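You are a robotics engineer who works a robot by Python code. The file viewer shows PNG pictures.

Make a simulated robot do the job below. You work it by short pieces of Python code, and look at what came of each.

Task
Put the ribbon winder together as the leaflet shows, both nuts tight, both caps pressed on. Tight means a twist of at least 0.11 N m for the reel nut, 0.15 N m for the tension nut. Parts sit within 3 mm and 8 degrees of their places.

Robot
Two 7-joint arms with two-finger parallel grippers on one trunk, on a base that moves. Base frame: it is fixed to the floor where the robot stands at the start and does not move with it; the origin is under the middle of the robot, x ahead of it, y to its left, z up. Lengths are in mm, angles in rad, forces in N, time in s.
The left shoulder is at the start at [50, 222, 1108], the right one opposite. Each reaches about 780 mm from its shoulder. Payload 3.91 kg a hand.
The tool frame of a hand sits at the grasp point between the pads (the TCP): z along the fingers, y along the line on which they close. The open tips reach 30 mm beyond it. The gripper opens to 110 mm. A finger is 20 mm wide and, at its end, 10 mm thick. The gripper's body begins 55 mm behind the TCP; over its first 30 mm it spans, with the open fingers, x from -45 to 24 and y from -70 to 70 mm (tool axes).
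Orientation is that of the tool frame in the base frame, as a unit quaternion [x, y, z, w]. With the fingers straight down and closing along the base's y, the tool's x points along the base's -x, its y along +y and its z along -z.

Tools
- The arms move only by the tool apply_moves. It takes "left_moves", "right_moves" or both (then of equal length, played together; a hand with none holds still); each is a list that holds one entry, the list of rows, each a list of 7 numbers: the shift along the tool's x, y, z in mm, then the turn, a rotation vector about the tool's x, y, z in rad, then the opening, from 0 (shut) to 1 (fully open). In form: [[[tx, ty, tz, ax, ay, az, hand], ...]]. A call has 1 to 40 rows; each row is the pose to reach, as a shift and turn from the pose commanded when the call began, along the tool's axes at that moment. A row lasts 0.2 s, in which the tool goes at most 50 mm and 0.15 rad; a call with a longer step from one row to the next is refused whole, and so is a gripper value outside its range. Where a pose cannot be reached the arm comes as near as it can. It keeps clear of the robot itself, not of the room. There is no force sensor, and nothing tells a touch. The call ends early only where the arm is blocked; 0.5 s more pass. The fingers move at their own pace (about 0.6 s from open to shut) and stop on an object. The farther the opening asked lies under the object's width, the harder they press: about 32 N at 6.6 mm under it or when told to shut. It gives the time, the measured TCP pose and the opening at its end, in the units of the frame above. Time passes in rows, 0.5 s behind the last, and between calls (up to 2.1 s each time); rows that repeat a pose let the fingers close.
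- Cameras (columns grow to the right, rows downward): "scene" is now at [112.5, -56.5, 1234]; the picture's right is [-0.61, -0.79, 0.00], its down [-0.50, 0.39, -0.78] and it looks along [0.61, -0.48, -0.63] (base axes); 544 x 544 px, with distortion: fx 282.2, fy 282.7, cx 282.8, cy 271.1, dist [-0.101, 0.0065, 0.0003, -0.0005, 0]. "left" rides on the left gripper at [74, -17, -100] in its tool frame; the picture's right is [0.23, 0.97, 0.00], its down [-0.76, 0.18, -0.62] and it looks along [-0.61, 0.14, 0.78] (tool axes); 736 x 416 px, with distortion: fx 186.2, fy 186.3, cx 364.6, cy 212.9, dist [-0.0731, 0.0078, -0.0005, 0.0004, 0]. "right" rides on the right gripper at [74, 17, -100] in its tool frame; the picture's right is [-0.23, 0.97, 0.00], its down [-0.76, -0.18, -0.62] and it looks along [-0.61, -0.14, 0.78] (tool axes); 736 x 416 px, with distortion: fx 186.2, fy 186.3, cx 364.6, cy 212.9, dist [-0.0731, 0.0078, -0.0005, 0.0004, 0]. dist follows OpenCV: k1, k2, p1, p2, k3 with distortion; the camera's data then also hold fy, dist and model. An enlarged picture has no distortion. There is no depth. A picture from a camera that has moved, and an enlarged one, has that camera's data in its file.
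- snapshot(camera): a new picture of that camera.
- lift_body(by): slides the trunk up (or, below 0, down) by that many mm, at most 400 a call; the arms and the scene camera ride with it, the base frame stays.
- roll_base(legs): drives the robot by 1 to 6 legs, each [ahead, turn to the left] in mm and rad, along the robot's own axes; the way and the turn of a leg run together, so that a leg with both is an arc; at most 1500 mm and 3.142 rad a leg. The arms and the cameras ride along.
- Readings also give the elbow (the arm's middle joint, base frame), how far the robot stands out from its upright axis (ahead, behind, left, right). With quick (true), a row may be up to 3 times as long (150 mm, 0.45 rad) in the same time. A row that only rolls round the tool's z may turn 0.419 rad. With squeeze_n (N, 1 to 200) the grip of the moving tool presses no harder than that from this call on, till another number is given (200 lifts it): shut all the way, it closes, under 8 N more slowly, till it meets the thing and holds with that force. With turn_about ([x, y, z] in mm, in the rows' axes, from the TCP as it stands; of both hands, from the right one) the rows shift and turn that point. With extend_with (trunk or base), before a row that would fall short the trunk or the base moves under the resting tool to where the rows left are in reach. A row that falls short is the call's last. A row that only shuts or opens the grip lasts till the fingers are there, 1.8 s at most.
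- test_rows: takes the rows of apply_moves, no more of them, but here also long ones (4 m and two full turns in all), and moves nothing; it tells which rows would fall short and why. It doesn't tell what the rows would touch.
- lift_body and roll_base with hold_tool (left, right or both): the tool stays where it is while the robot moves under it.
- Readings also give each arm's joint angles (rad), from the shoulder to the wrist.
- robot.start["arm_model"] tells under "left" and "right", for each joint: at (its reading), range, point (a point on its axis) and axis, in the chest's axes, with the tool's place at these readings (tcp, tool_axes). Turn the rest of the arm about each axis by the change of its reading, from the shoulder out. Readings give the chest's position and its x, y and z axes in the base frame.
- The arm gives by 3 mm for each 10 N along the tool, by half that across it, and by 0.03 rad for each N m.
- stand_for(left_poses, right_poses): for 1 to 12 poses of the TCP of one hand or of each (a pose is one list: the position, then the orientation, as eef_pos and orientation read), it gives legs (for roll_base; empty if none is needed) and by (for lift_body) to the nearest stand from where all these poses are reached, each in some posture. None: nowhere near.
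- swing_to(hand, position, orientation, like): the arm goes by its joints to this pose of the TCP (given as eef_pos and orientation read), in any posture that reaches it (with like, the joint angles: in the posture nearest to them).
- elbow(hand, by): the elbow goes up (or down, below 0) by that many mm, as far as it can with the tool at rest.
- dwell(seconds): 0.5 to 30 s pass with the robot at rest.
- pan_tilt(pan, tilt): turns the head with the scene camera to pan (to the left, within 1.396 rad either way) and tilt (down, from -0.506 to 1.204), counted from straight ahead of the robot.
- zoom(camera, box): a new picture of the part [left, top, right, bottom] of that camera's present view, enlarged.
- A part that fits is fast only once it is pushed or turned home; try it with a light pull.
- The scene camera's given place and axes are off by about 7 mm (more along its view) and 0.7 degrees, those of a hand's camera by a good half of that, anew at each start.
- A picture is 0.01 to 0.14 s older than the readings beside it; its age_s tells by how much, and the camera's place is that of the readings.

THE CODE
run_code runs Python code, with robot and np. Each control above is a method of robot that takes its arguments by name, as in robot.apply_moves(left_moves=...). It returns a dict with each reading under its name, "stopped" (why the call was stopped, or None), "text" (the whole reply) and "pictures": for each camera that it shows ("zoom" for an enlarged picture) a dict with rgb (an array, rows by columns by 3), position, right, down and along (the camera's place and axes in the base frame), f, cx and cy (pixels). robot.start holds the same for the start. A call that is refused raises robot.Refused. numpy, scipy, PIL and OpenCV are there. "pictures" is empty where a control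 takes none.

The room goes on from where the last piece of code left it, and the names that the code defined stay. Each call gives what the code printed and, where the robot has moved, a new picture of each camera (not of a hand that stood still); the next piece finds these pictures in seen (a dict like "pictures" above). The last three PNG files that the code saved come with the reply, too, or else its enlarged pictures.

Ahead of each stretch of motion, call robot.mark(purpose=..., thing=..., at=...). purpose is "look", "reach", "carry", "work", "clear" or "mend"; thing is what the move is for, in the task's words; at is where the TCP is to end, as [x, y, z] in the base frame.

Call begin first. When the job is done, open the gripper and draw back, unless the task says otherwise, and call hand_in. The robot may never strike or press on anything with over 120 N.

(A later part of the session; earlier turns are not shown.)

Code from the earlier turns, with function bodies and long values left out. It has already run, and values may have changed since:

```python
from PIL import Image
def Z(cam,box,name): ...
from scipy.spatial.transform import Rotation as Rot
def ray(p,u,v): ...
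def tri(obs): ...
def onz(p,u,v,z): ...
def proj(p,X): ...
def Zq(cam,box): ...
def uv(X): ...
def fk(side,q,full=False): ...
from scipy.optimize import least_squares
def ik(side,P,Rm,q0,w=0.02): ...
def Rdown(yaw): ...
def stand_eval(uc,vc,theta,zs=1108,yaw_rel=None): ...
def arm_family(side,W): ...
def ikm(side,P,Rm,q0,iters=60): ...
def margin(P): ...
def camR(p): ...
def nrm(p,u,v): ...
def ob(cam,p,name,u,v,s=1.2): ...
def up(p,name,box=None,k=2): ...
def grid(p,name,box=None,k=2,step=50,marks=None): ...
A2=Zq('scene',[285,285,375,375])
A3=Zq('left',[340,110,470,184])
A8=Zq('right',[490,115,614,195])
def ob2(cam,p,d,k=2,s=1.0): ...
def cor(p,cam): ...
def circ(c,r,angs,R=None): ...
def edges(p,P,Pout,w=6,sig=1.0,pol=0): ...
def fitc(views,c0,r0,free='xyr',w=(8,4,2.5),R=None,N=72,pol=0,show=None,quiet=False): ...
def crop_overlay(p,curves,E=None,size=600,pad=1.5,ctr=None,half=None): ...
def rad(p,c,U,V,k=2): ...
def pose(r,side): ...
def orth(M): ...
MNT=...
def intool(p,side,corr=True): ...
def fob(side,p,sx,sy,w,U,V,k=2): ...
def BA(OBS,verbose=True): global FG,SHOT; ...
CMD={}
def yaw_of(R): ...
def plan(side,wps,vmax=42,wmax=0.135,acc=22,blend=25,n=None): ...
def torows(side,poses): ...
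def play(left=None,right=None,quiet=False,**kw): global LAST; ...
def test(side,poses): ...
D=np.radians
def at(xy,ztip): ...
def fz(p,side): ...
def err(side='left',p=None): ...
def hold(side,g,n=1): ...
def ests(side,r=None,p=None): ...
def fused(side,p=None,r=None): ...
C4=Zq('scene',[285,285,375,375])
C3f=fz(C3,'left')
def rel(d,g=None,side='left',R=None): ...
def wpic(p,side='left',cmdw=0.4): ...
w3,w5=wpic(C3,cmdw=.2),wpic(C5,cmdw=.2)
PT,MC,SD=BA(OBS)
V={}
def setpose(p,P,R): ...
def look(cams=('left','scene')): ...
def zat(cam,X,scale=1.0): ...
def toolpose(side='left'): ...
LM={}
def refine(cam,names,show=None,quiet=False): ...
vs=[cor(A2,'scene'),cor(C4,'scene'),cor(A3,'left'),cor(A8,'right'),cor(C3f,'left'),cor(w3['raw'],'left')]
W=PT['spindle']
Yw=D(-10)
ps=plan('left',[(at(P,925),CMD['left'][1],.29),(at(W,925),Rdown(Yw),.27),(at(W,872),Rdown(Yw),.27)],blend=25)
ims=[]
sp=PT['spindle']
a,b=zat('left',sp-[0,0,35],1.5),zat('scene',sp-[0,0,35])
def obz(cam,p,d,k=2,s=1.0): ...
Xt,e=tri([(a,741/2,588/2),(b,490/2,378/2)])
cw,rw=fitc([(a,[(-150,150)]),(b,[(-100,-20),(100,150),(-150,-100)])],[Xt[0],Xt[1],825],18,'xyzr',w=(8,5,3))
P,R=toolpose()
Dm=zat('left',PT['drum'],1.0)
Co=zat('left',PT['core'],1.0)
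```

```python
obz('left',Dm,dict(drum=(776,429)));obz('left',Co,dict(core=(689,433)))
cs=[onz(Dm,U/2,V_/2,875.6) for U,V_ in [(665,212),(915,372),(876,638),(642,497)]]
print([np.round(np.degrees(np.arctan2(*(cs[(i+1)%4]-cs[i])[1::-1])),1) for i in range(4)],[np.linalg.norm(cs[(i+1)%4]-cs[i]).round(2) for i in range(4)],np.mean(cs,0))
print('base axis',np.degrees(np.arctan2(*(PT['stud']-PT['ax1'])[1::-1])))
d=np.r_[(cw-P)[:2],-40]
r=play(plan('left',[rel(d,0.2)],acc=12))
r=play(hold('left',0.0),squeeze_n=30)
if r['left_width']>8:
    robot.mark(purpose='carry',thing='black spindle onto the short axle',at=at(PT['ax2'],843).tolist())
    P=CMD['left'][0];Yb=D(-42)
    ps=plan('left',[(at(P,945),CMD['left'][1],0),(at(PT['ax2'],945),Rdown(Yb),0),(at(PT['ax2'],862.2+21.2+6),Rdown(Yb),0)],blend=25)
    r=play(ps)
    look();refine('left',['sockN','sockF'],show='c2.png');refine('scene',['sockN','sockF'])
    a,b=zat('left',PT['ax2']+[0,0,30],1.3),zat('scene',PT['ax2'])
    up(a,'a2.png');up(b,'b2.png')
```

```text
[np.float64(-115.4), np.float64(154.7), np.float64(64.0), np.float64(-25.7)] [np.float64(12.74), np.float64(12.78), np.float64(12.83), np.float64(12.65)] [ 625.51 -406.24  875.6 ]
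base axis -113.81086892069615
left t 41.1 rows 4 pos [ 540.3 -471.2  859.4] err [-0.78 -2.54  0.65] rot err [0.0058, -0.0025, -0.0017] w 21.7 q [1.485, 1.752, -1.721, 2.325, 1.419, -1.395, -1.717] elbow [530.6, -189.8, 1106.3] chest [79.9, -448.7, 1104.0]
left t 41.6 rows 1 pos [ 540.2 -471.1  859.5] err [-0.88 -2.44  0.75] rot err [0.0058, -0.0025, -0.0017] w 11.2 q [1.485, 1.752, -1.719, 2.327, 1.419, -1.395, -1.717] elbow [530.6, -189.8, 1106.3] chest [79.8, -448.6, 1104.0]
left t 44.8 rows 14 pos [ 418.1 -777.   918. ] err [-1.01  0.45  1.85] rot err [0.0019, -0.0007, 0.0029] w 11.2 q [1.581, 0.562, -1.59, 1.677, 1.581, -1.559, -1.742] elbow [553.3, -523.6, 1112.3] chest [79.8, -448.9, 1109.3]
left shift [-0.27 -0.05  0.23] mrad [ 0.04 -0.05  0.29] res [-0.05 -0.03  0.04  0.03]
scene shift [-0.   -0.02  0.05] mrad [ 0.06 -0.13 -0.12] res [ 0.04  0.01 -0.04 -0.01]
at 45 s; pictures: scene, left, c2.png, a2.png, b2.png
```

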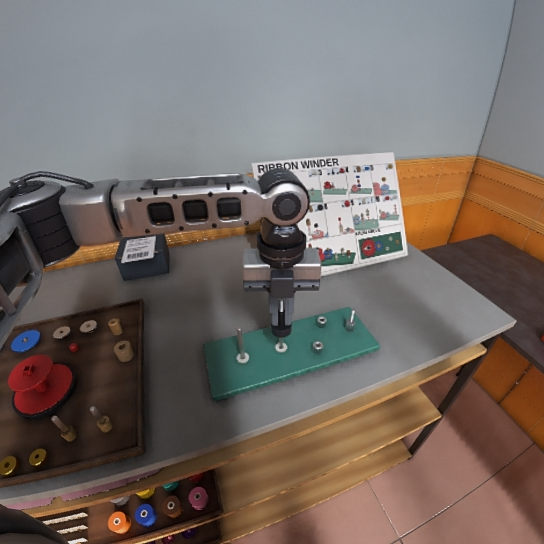

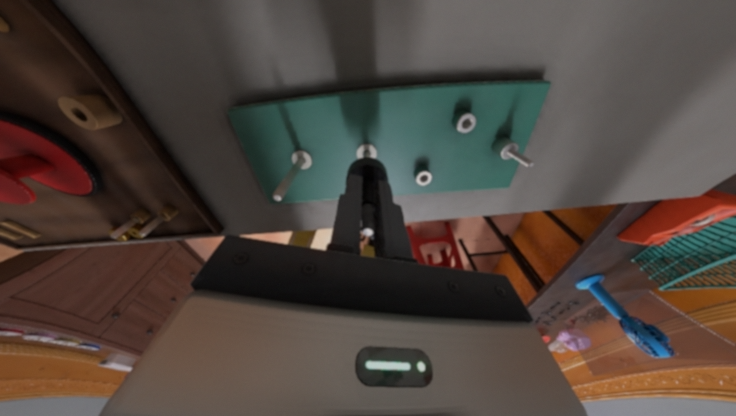

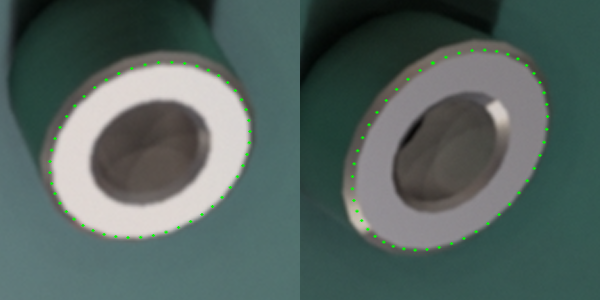

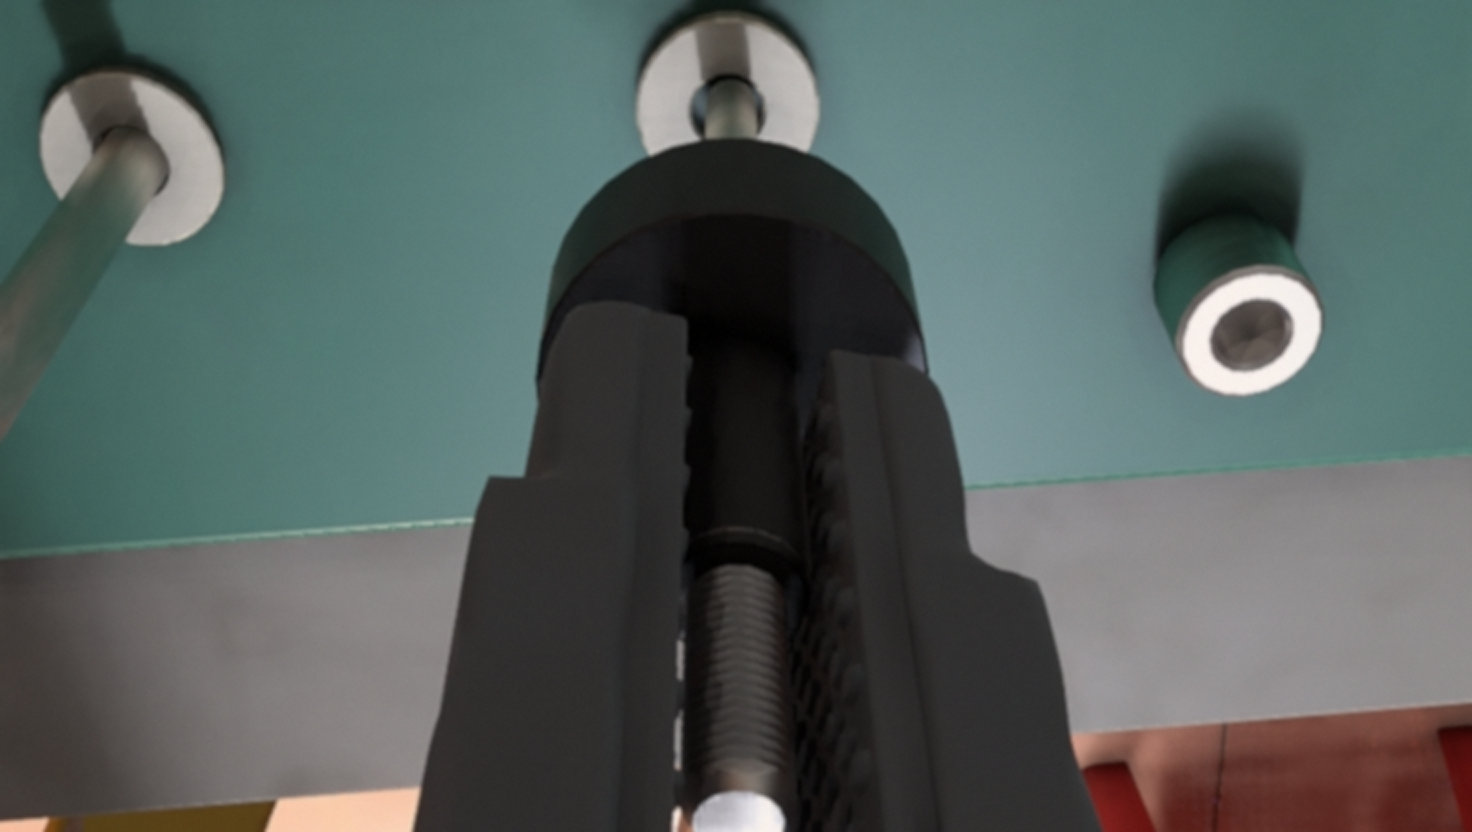

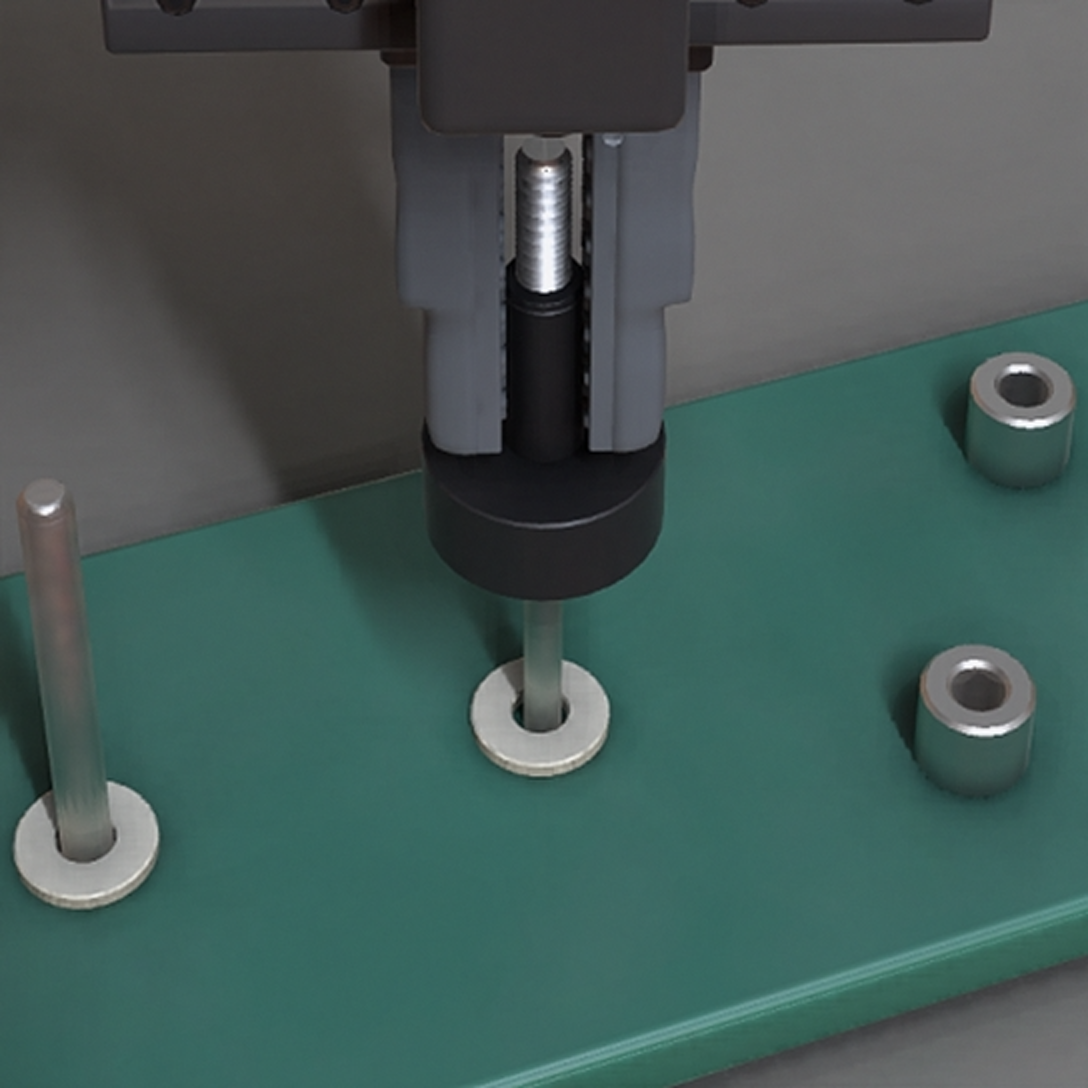

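```python
P,R=toolpose();print('tool',P,P-CMD['left'][0])
c0=P+R@[0,0,47.5]
cb,rb=fitc([(a,[(-75,75)]),(b,[(-80,80)])],c0,17.9,'xyzr',w=(10,5,3),show='a2.png')
cb2,_=fitc([(a,[(-75,75)]),(b,[(-80,80)])],c0,17.9,'xyz',w=(10,5,3))
Xt,e=tri([(a,737/2,825/2),(b,543/2,148/2)]);print('top',Xt,e,R.T@(Xt-P),R.T@(cb-P))
print('axle',PT['ax2'],'diff',PT['ax2']-cb)
```

```text
tool [ 417.86 -776.76  917.63] [-1.25  0.69  1.48]
fit [ 417.86 -776.59  869.04] r 17.9 medres 0.02 n 64
fit [ 417.86 -776.59  869.05] r 17.9 medres 0.01 n 64
top [ 417.94 -776.63  940.1 ] [0.07, 0.07] [ -0.08  -0.18 -22.47] [ 0.01 -0.05 48.59]
axle [ 419.11 -777.45  862.22] diff [ 1.24 -0.85 -6.82]
at 45 s; pictures: a2.png
```

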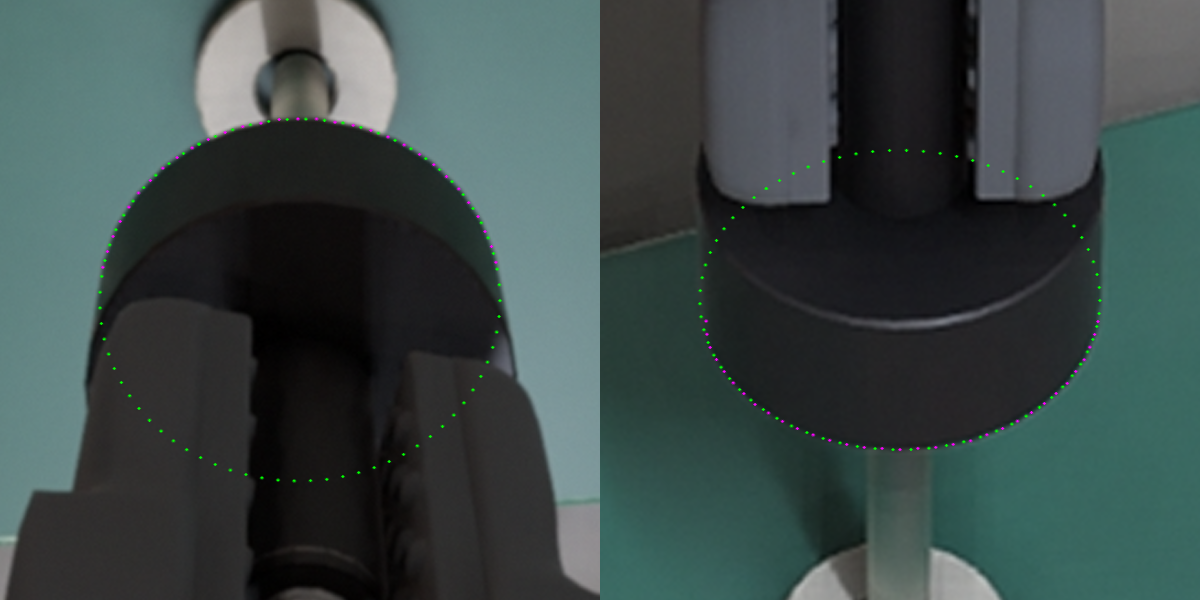

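```python
def held(c_tool,r0,arcs=((-75,75),(-80,80)),lms=('sockN','sockF'),free='xyz',scale=(1.3,1.0),show=None,w=(10,5,3),quiet=True,lms_s=None):
    look();refine('left',lms,quiet=quiet);refine('scene',lms_s or lms,quiet=quiet)
    P,R=toolpose();c0=P+R@np.array(c_tool,float)
    a,b=zat('left',c0,scale[0]),zat('scene',c0,scale[1])
    al=lambda x: x if isinstance(x,list) else [x]
    c,rr=fitc([(a,al(arcs[0])),(b,al(arcs[1]))],c0,r0,free,w=w,show=show)
    print('  tool-cmd',P-CMD['left'][0],'in tool',R.T@(c-P))
    return c,a,b
d=PT['ax2']-cb;d[2]+=2.0
r=play(plan('left',[rel(d)],acc=6))
c,a,b=held([0,0,48.6],17.9);d=PT['ax2']-c;print('diff',d)
if np.linalg.norm(d[:2])<0.9:
    dz=821.9+0.8-c[2]
    r=play(plan('left',[rel([d[0]*.7,d[1]*.7,-3]),rel([d[0]*.7,d[1]*.7,dz])],vmax=14,acc=6,blend=1))
    c,a,b=held([0,0,48.6],17.9,show='a2.png');print('diff',PT['ax2f']-c);up(b,'b2.png')
```

```text
left t 45.7 rows 2 pos [ 421.  -777.2  913.1] err [0.65 1.1  1.77] rot err [0.0014, 0.0037, 0.0047] w 11.2 q [1.571, 0.562, -1.593, 1.67, 1.573, -1.55, -1.749] elbow [552.2, -525.2, 1107.7] chest [79.8, -448.9, 1109.3]
fit [ 419.96 -777.35  863.77] r 17.9 medres 0.03 n 62
  tool-cmd [-0.38  0.87  0.81] in tool [ 0.1  -0.06 48.37]
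diff [-0.85 -0.1  -1.55]
left t 47.3 rows 6 pos [ 419.7 -777.8  871.9] err [-0.05  0.57  1.64] rot err [0.004, 0.0049, -0.0016] w 11.2 q [1.497, 0.552, -1.644, 1.649, 1.506, -1.466, -1.759] elbow [552.3, -522.4, 1091.2] chest [80.5, -449.3, 1112.3]
fit [ 419.35 -777.8   821.8 ] r 17.9 medres 0.22 n 63
  tool-cmd [-0.27  0.33  0.2 ] in tool [ 0.03 -0.09 48.65]
diff [ 0.16  0.14 -2.45]
at 47 s; pictures: scene, left, a2.png, b2.png
```

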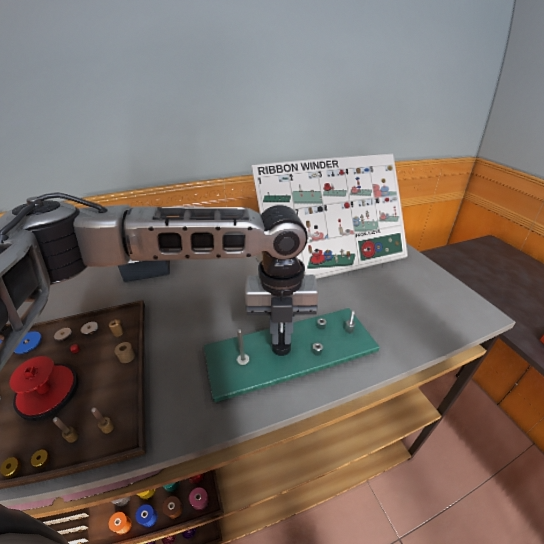

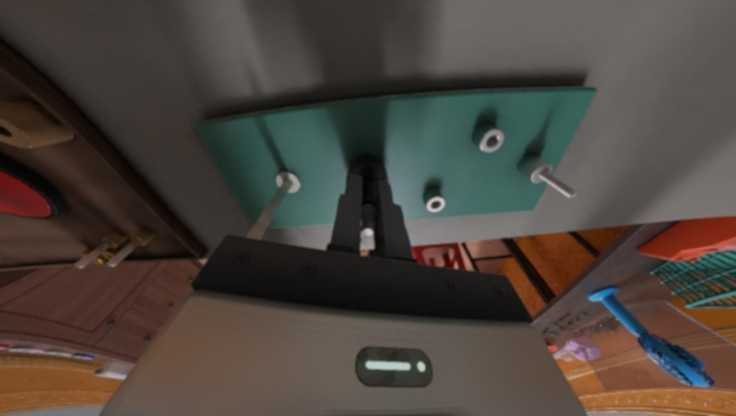

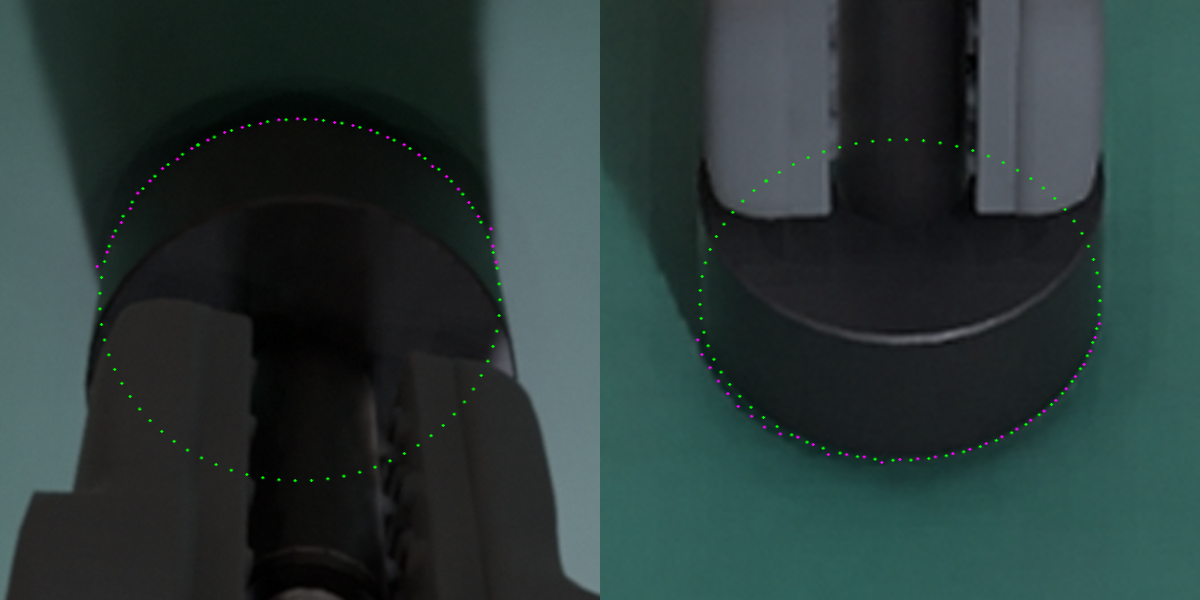

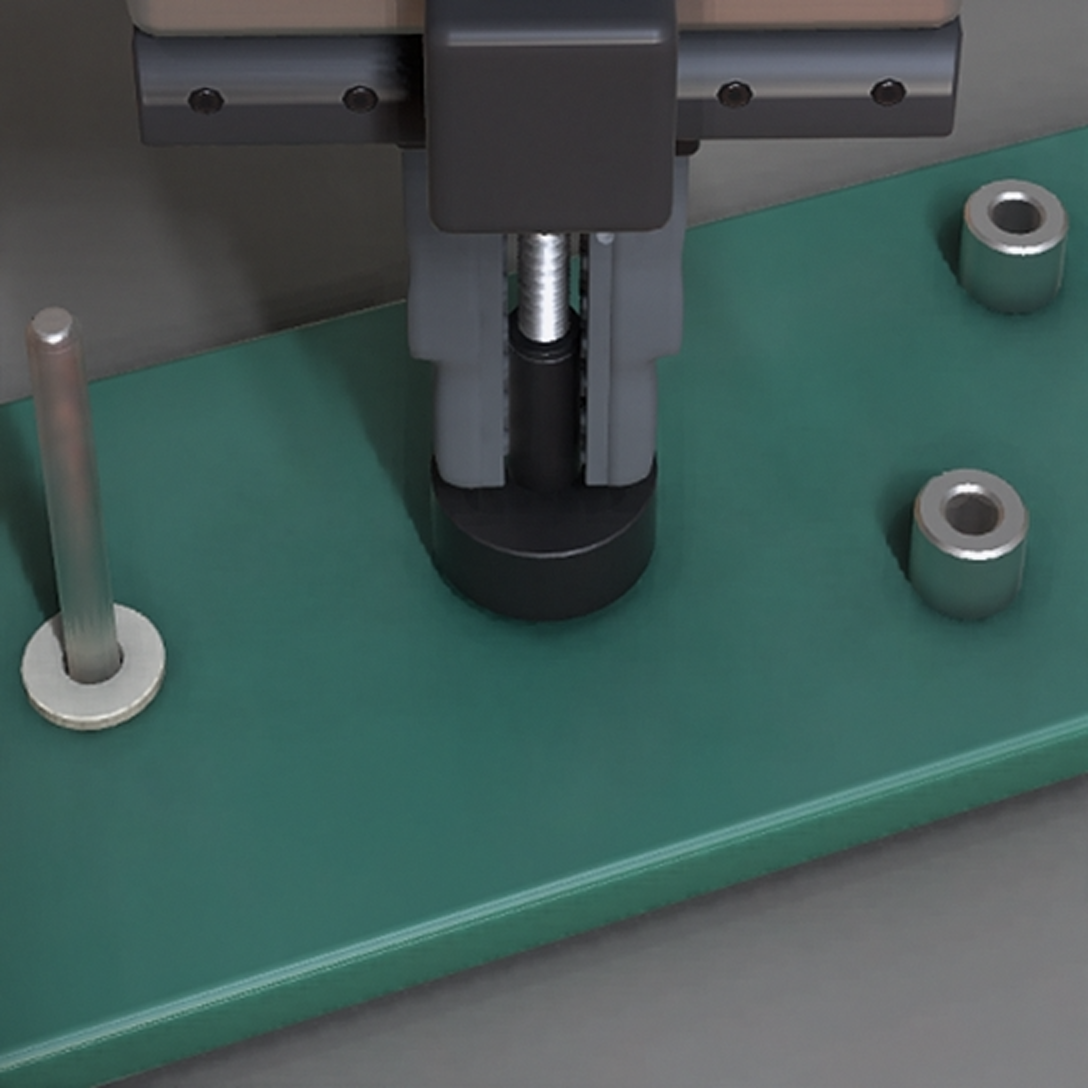

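```python
robot.mark(purpose='clear',thing='black spindle',at=at(PT['ax2'],925).tolist())
r=play(hold('left',0.25),quiet=True)
W=np.array([625.3,-406.3]);Yd=D(-25.2)
robot.mark(purpose='reach',thing='red drum',at=at(W,867.6).tolist())
P=CMD['left'][0]
ps=plan('left',[(at(P,930),CMD['left'][1],.25),(at(W,925),Rdown(Yd),.25),(at(W,885),Rdown(Yd),.25)],blend=25)
r=play(ps)
look();P,R=toolpose()
a,b=zat('left',[625.3,-406.3,866.6],1.6),zat('scene',[625.3,-406.3,866.6])
c,rr=fitc([(a,[(-90,-30),(30,90),(150,210)]),(b,[(-100,100)])],[625.3,-406.3,866.6],35.8,'xyzr',show='a2.png')
print(P-CMD['left'][0],R.T@(c-P))
up(a,'b2.png')
```

```text
left t 51.8 rows 16 pos [ 625.7 -405.2  911.1] err [ 0.4   1.1  -0.65] rot err [0.002, -0.0004, 0.0003] w 27.2 q [1.567, 1.934, -1.588, 2.077, 1.56, -1.552, -2.424] elbow [490.7, -149.8, 1104.7] chest [79.9, -450.2, 1107.5]
fit [ 625.23 -406.71  866.85] r 35.87 medres 0.41 n 73
[ 0.17  0.74 -0.17] [ 0.28  1.22 44.73]
at 52 s; pictures: scene, left, a2.png, b2.png
```

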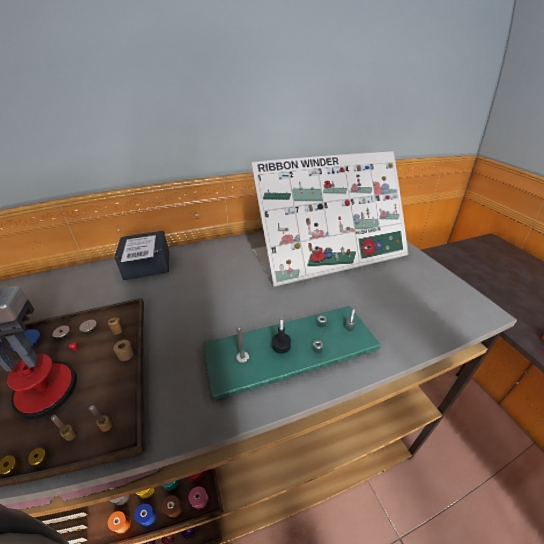

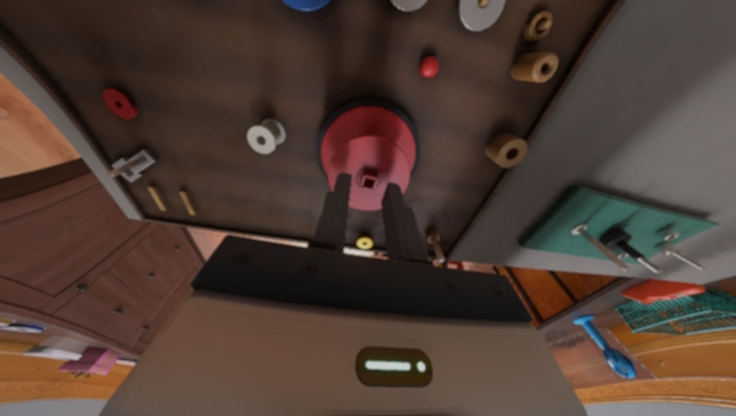

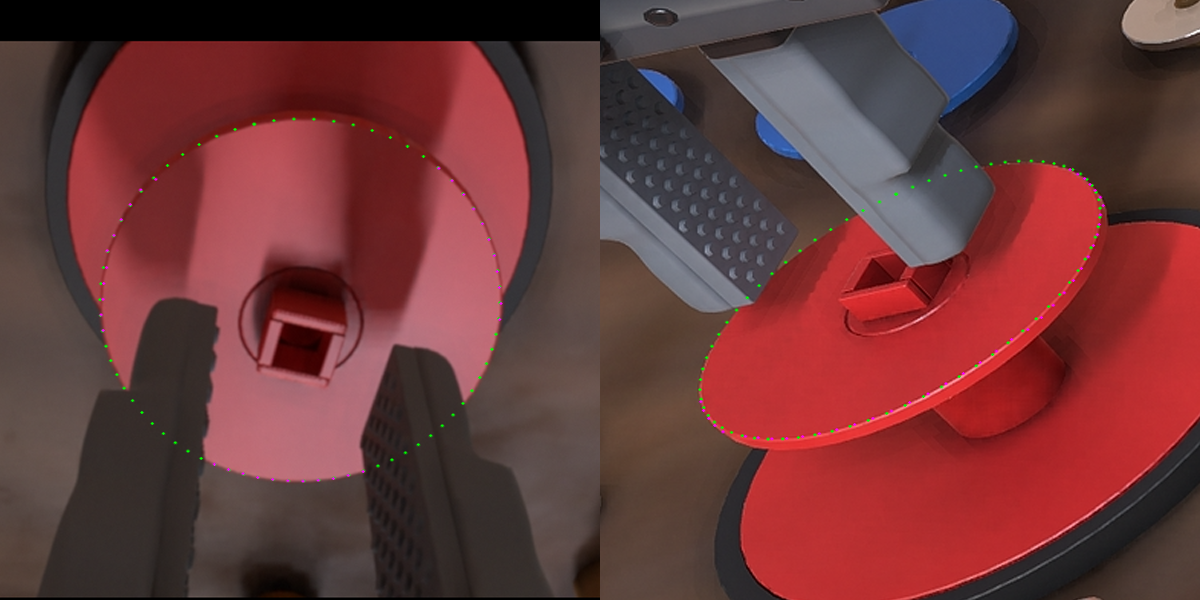

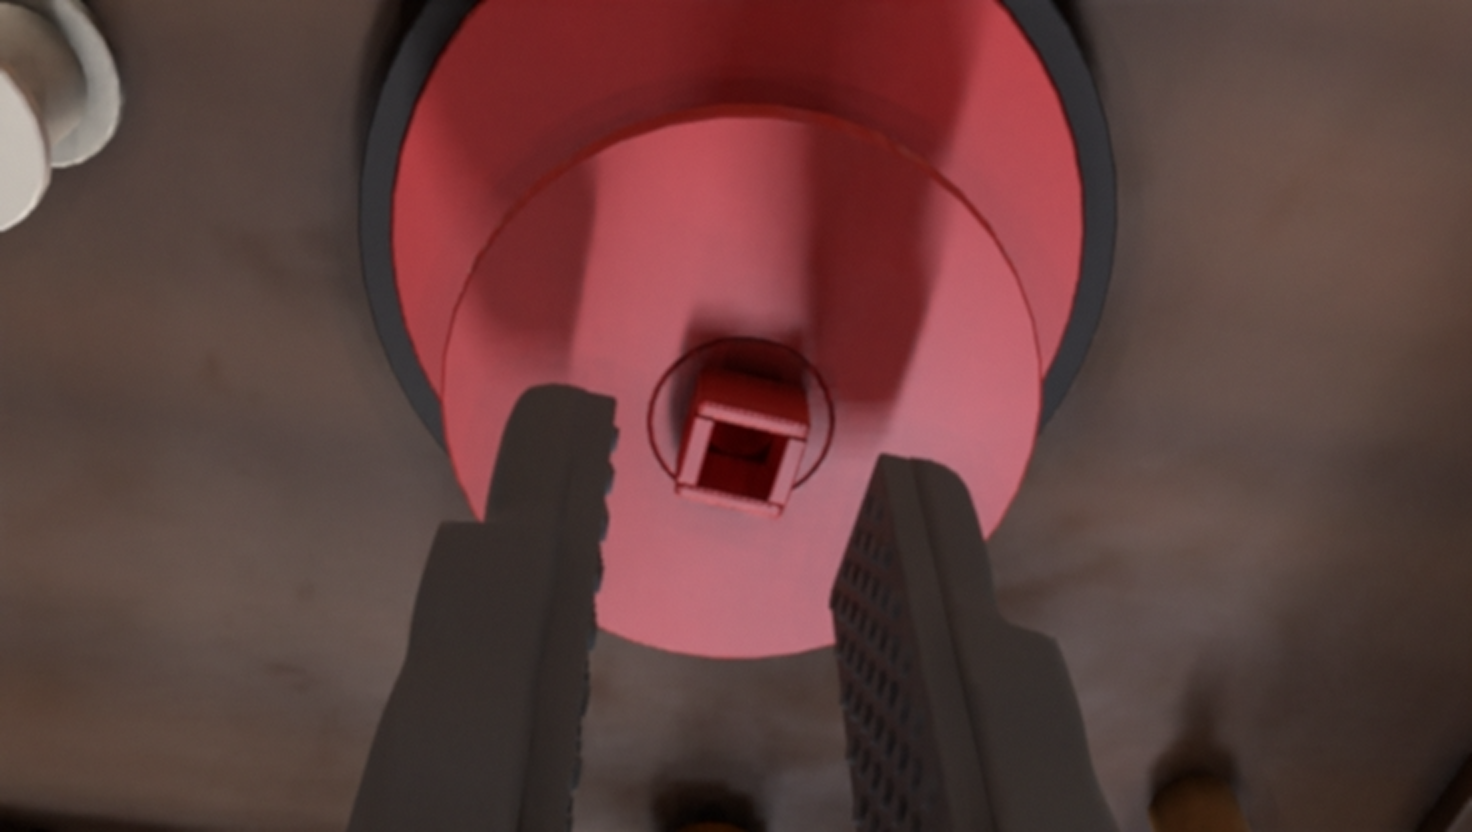

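```python
d=np.r_[(c-P)[:2]*.8,-16.8]
r=play(plan('left',[rel(d,0.2)],acc=8))
r=play(hold('left',0.0),squeeze_n=40)
if r['left_width']>10:
    robot.mark(purpose='carry',thing='red drum onto the long axle',at=at(PT['ax1'],879).tolist())
    P=CMD['left'][0];Yb=D(-23.8)
    ps=plan('left',[(at(P,972),CMD['left'][1],0),(at(PT['ax1'],972),Rdown(Yb),0),(at(PT['ax1'],896.4+57+6),Rdown(Yb),0)],blend=25,acc=16)
    r=play(ps)
    c,a,b=held([0,0,26.75+56.8],54.8,scale=(1.9,1.0),show='c2.png',quiet=False,arcs=((-70,70),(-75,75)))
    print('diff',PT['ax1']-c)
    up(a,'a2.png');up(b,'b2.png')
```

```text
left t 53.1 rows 3 pos [ 625.  -405.7  893.4] err [-0.11  1.52 -1.55] rot err [0.002, -0.0004, 0.0023] w 22.4 q [1.541, 1.927, -1.63, 2.079, 1.536, -1.491, -2.414] elbow [490.4, -151.9, 1108.9] chest [79.8, -450.1, 1107.6]
left t 53.6 rows 1 pos [ 624.9 -405.7  893.6] err [-0.21  1.52 -1.35] rot err [-0.0004, -0.002, 0.0003] w 13.0 q [1.543, 1.929, -1.63, 2.079, 1.536, -1.491, -2.414] elbow [490.4, -151.9, 1108.9] chest [79.8, -450.1, 1107.6]
left t 56.8 rows 14 pos [ 452.  -711.7  986.5] err [ 3.24 -1.27  0.35] rot err [0.0011, -0.0043, 0.0045] w 13.0 q [1.658, 0.787, -1.433, 1.869, 1.689, -1.747, -1.442] elbow [581.4, -461.0, 1123.4] chest [79.6, -449.3, 1102.5]
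left shift [ 0.16 -0.53 -0.49] mrad [0.21 0.12 0.  ] res [ 0.03 -0.04 -0.02  0.03]
scene shift [0.08 0.13 0.17] mrad [ 0.22 -0.22 -0.1 ] res [ 0.02  0.04 -0.03 -0.05]
fit [ 452.73 -712.61  903.5 ] r 54.8 medres 0.2 n 56
  tool-cmd [ 2.64 -2.08 -0.15] in tool [ 1.05 -0.16 82.51]
diff [-3.97  2.18 -7.08]
at 57 s; pictures: scene, left, c2.png, a2.png, b2.png
```

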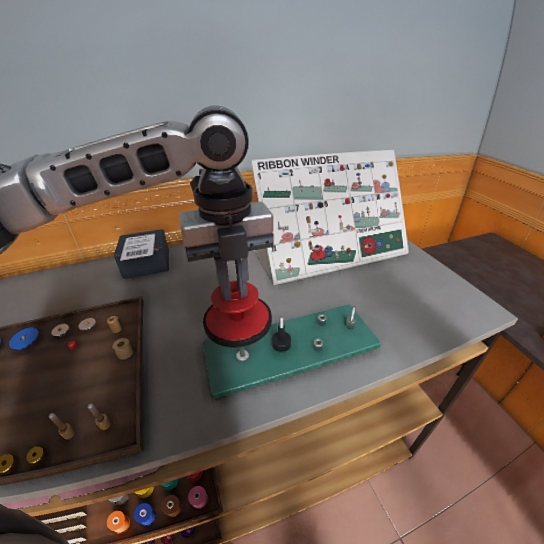

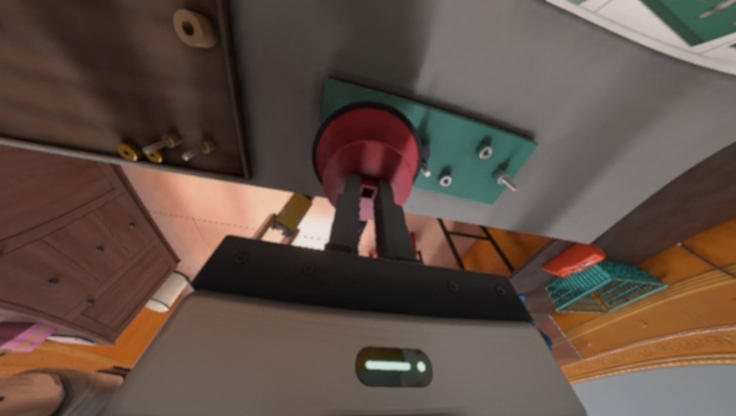

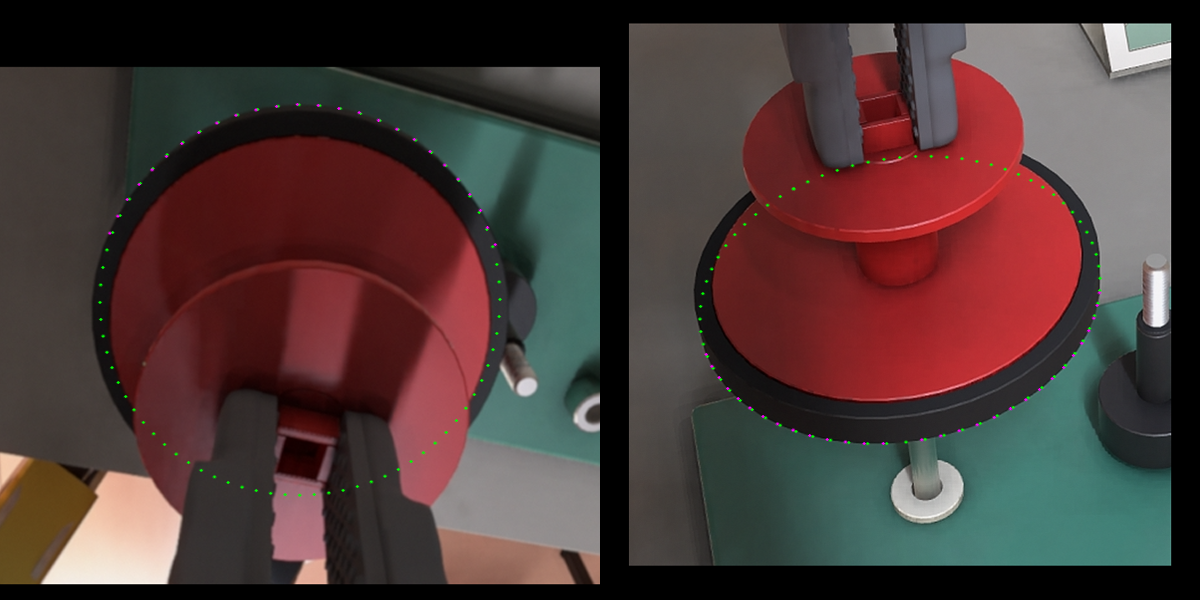

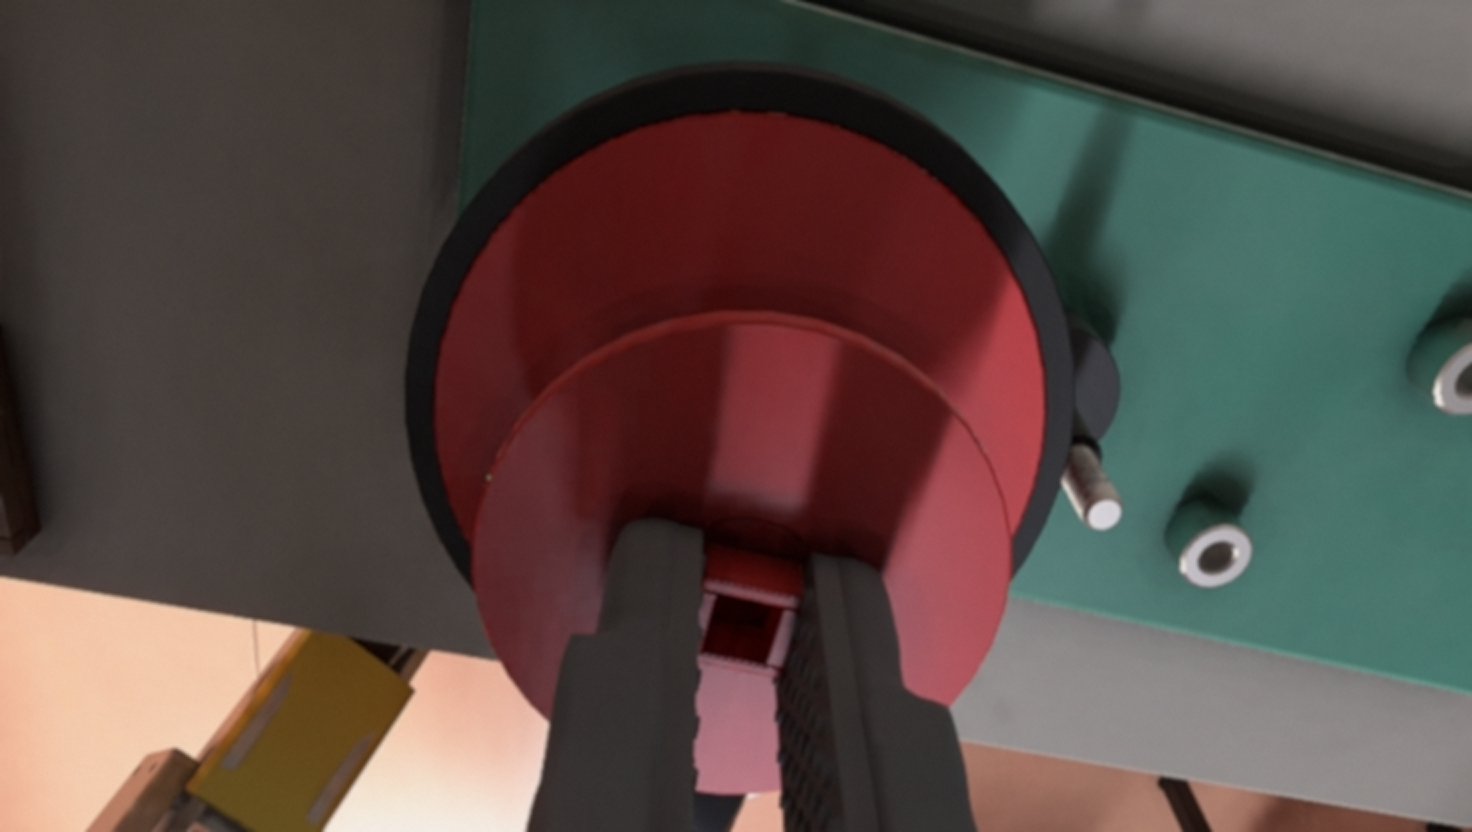

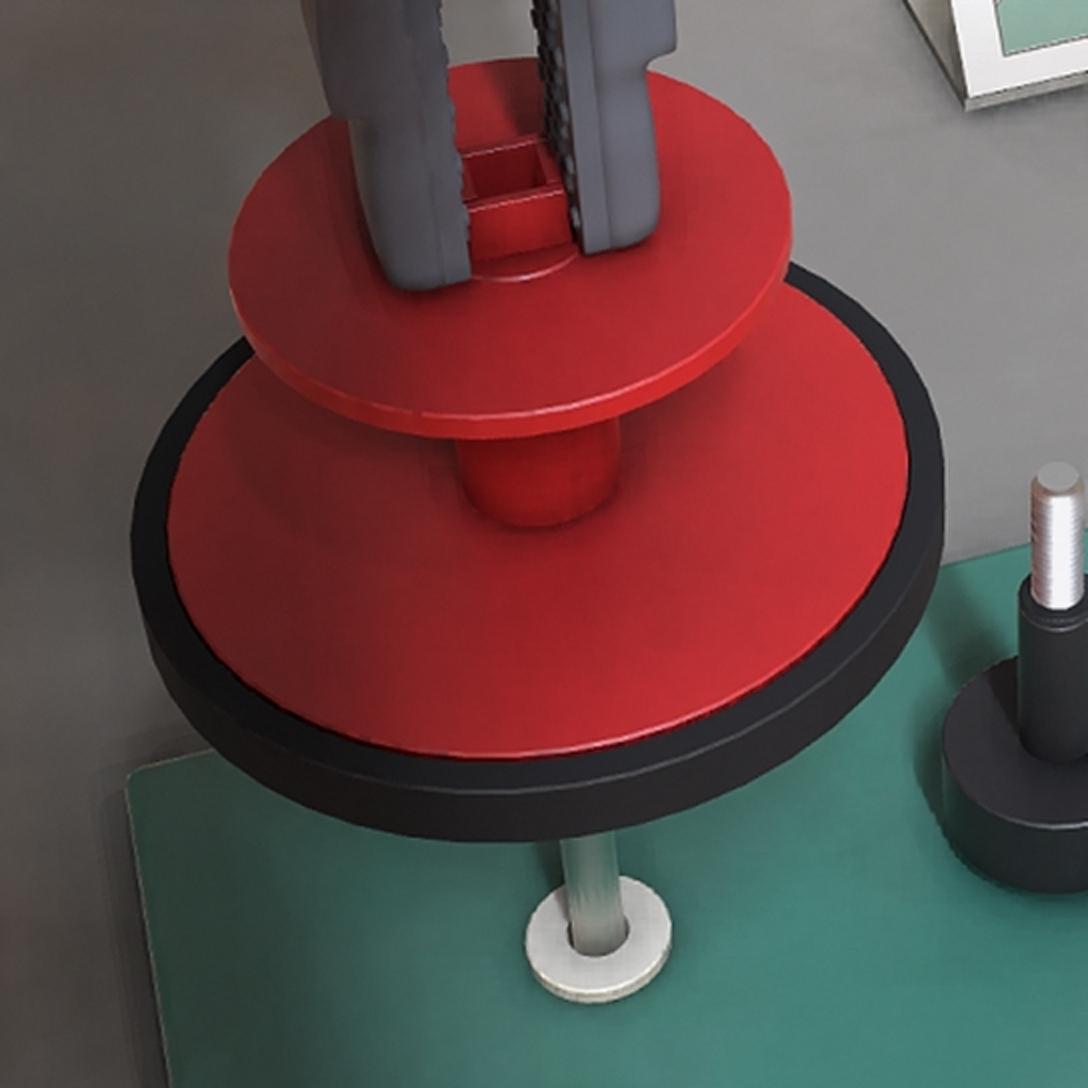

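```python
P,R=toolpose()
c1,r1=fitc([(a,[(-100,100)]),(b,[(-125,125)])],c+[0,0,9],49.5,'xyzr',w=(10,5,3),show='a2.png')
c2,r2=fitc([(a,[(-130,130)]),(b,[(80,150),(-150,-80)])],c+[0,0,55.5],35.85,'xyzr',w=(10,5,3),show='b2.png')
print(R.T@(c1-P),R.T@(c2-P),'tilt',(c2-c1)[:2]/(c2-c1)[2]*1000)
c3,r3=fitc([(b,[(-75,75)])],c1-[0,0,9],55,'zr')
```

```text
fit [ 452.77 -712.62  913.62] r 49.88 medres 0.24 n 92
fit [ 453.12 -712.87  957.13] r 36.06 medres 0.48 n 78
[ 1.12 -0.19 72.39] [ 1.65 -0.26 28.88] tilt [ 8.04 -5.71]
fit [ 452.77 -712.62  903.54] r 54.87 medres 0.02 n 30
at 57 s; pictures: a2.png, b2.png
```

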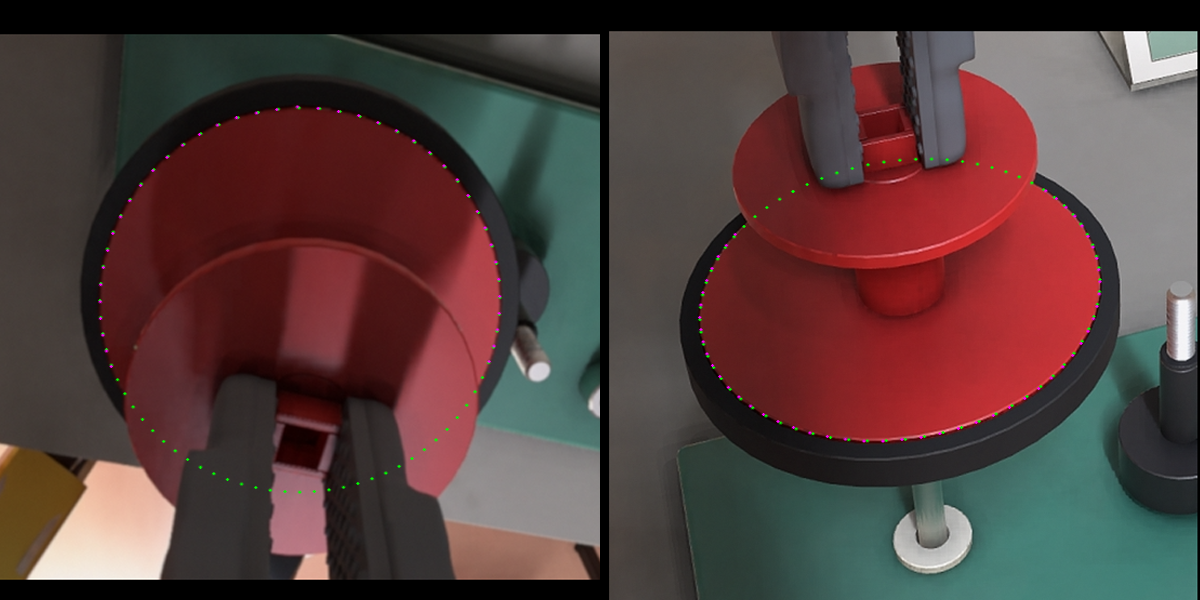

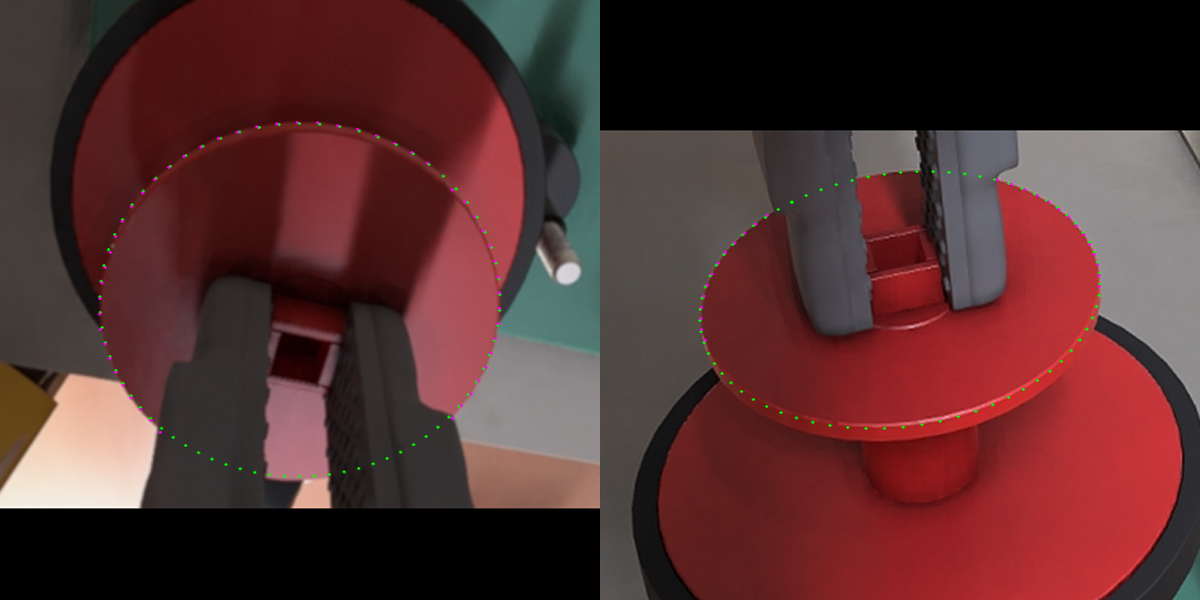

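```python
d=PT['ax1']-c3;d[2]+=3.0
r=play(plan('left',[rel(d*[.85,.85,1])],acc=5))
DR=dict(c_tool=[1.1,-.2,72.4],r0=49.88,arcs=((-100,100),(-125,125)),scale=(1.9,1.0))
c,a,b=held(**DR);d=PT['ax1']-c+[0,0,10];print('diff',d)
if np.linalg.norm(d[:2])<1.0:
    r=play(plan('left',[rel([d[0]*.7,d[1]*.7,-2.5]),rel([d[0]*.7,d[1]*.7,-38])],vmax=14,acc=6,blend=1))
    c,a,b=held(**DR,show='a2.png');print('diff',PT['ax1']-c+[0,0,10]);up(b,'b2.png')
```

```text
left t 57.8 rows 3 pos [ 447.1 -709.5  981.6] err [ 1.75 -0.94 -0.43] rot err [0.0011, -0.0043, 0.0045] w 13.0 q [1.651, 0.789, -1.433, 1.892, 1.686, -1.74, -1.424] elbow [580.2, -459.9, 1121.8] chest [79.6, -449.2, 1102.5]
fit [ 448.37 -710.15  909.86] r 49.88 medres 0.24 n 92
  tool-cmd [ 1.62 -1.49 -0.08] in tool [ 1.16 -0.29 72.09]
diff [ 0.39 -0.28 -3.45]
left t 59.3 rows 6 pos [ 447.8 -710.2  944.5] err [ 2.18 -1.44  0.47] rot err [-0.0024, -0.0015, 0.0006] w 13.0 q [1.574, 0.803, -1.466, 1.915, 1.607, -1.672, -1.426] elbow [581.0, -457.5, 1103.5] chest [79.6, -449.1, 1102.5]
fit [ 448.76 -710.68  871.82] r 49.88 medres 0.23 n 92
  tool-cmd [ 1.93 -1.56  0.35] in tool [ 1.09 -0.17 72.56]
diff [ 0.    0.26 34.59]
at 59 s; pictures: scene, left, a2.png, b2.png
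```

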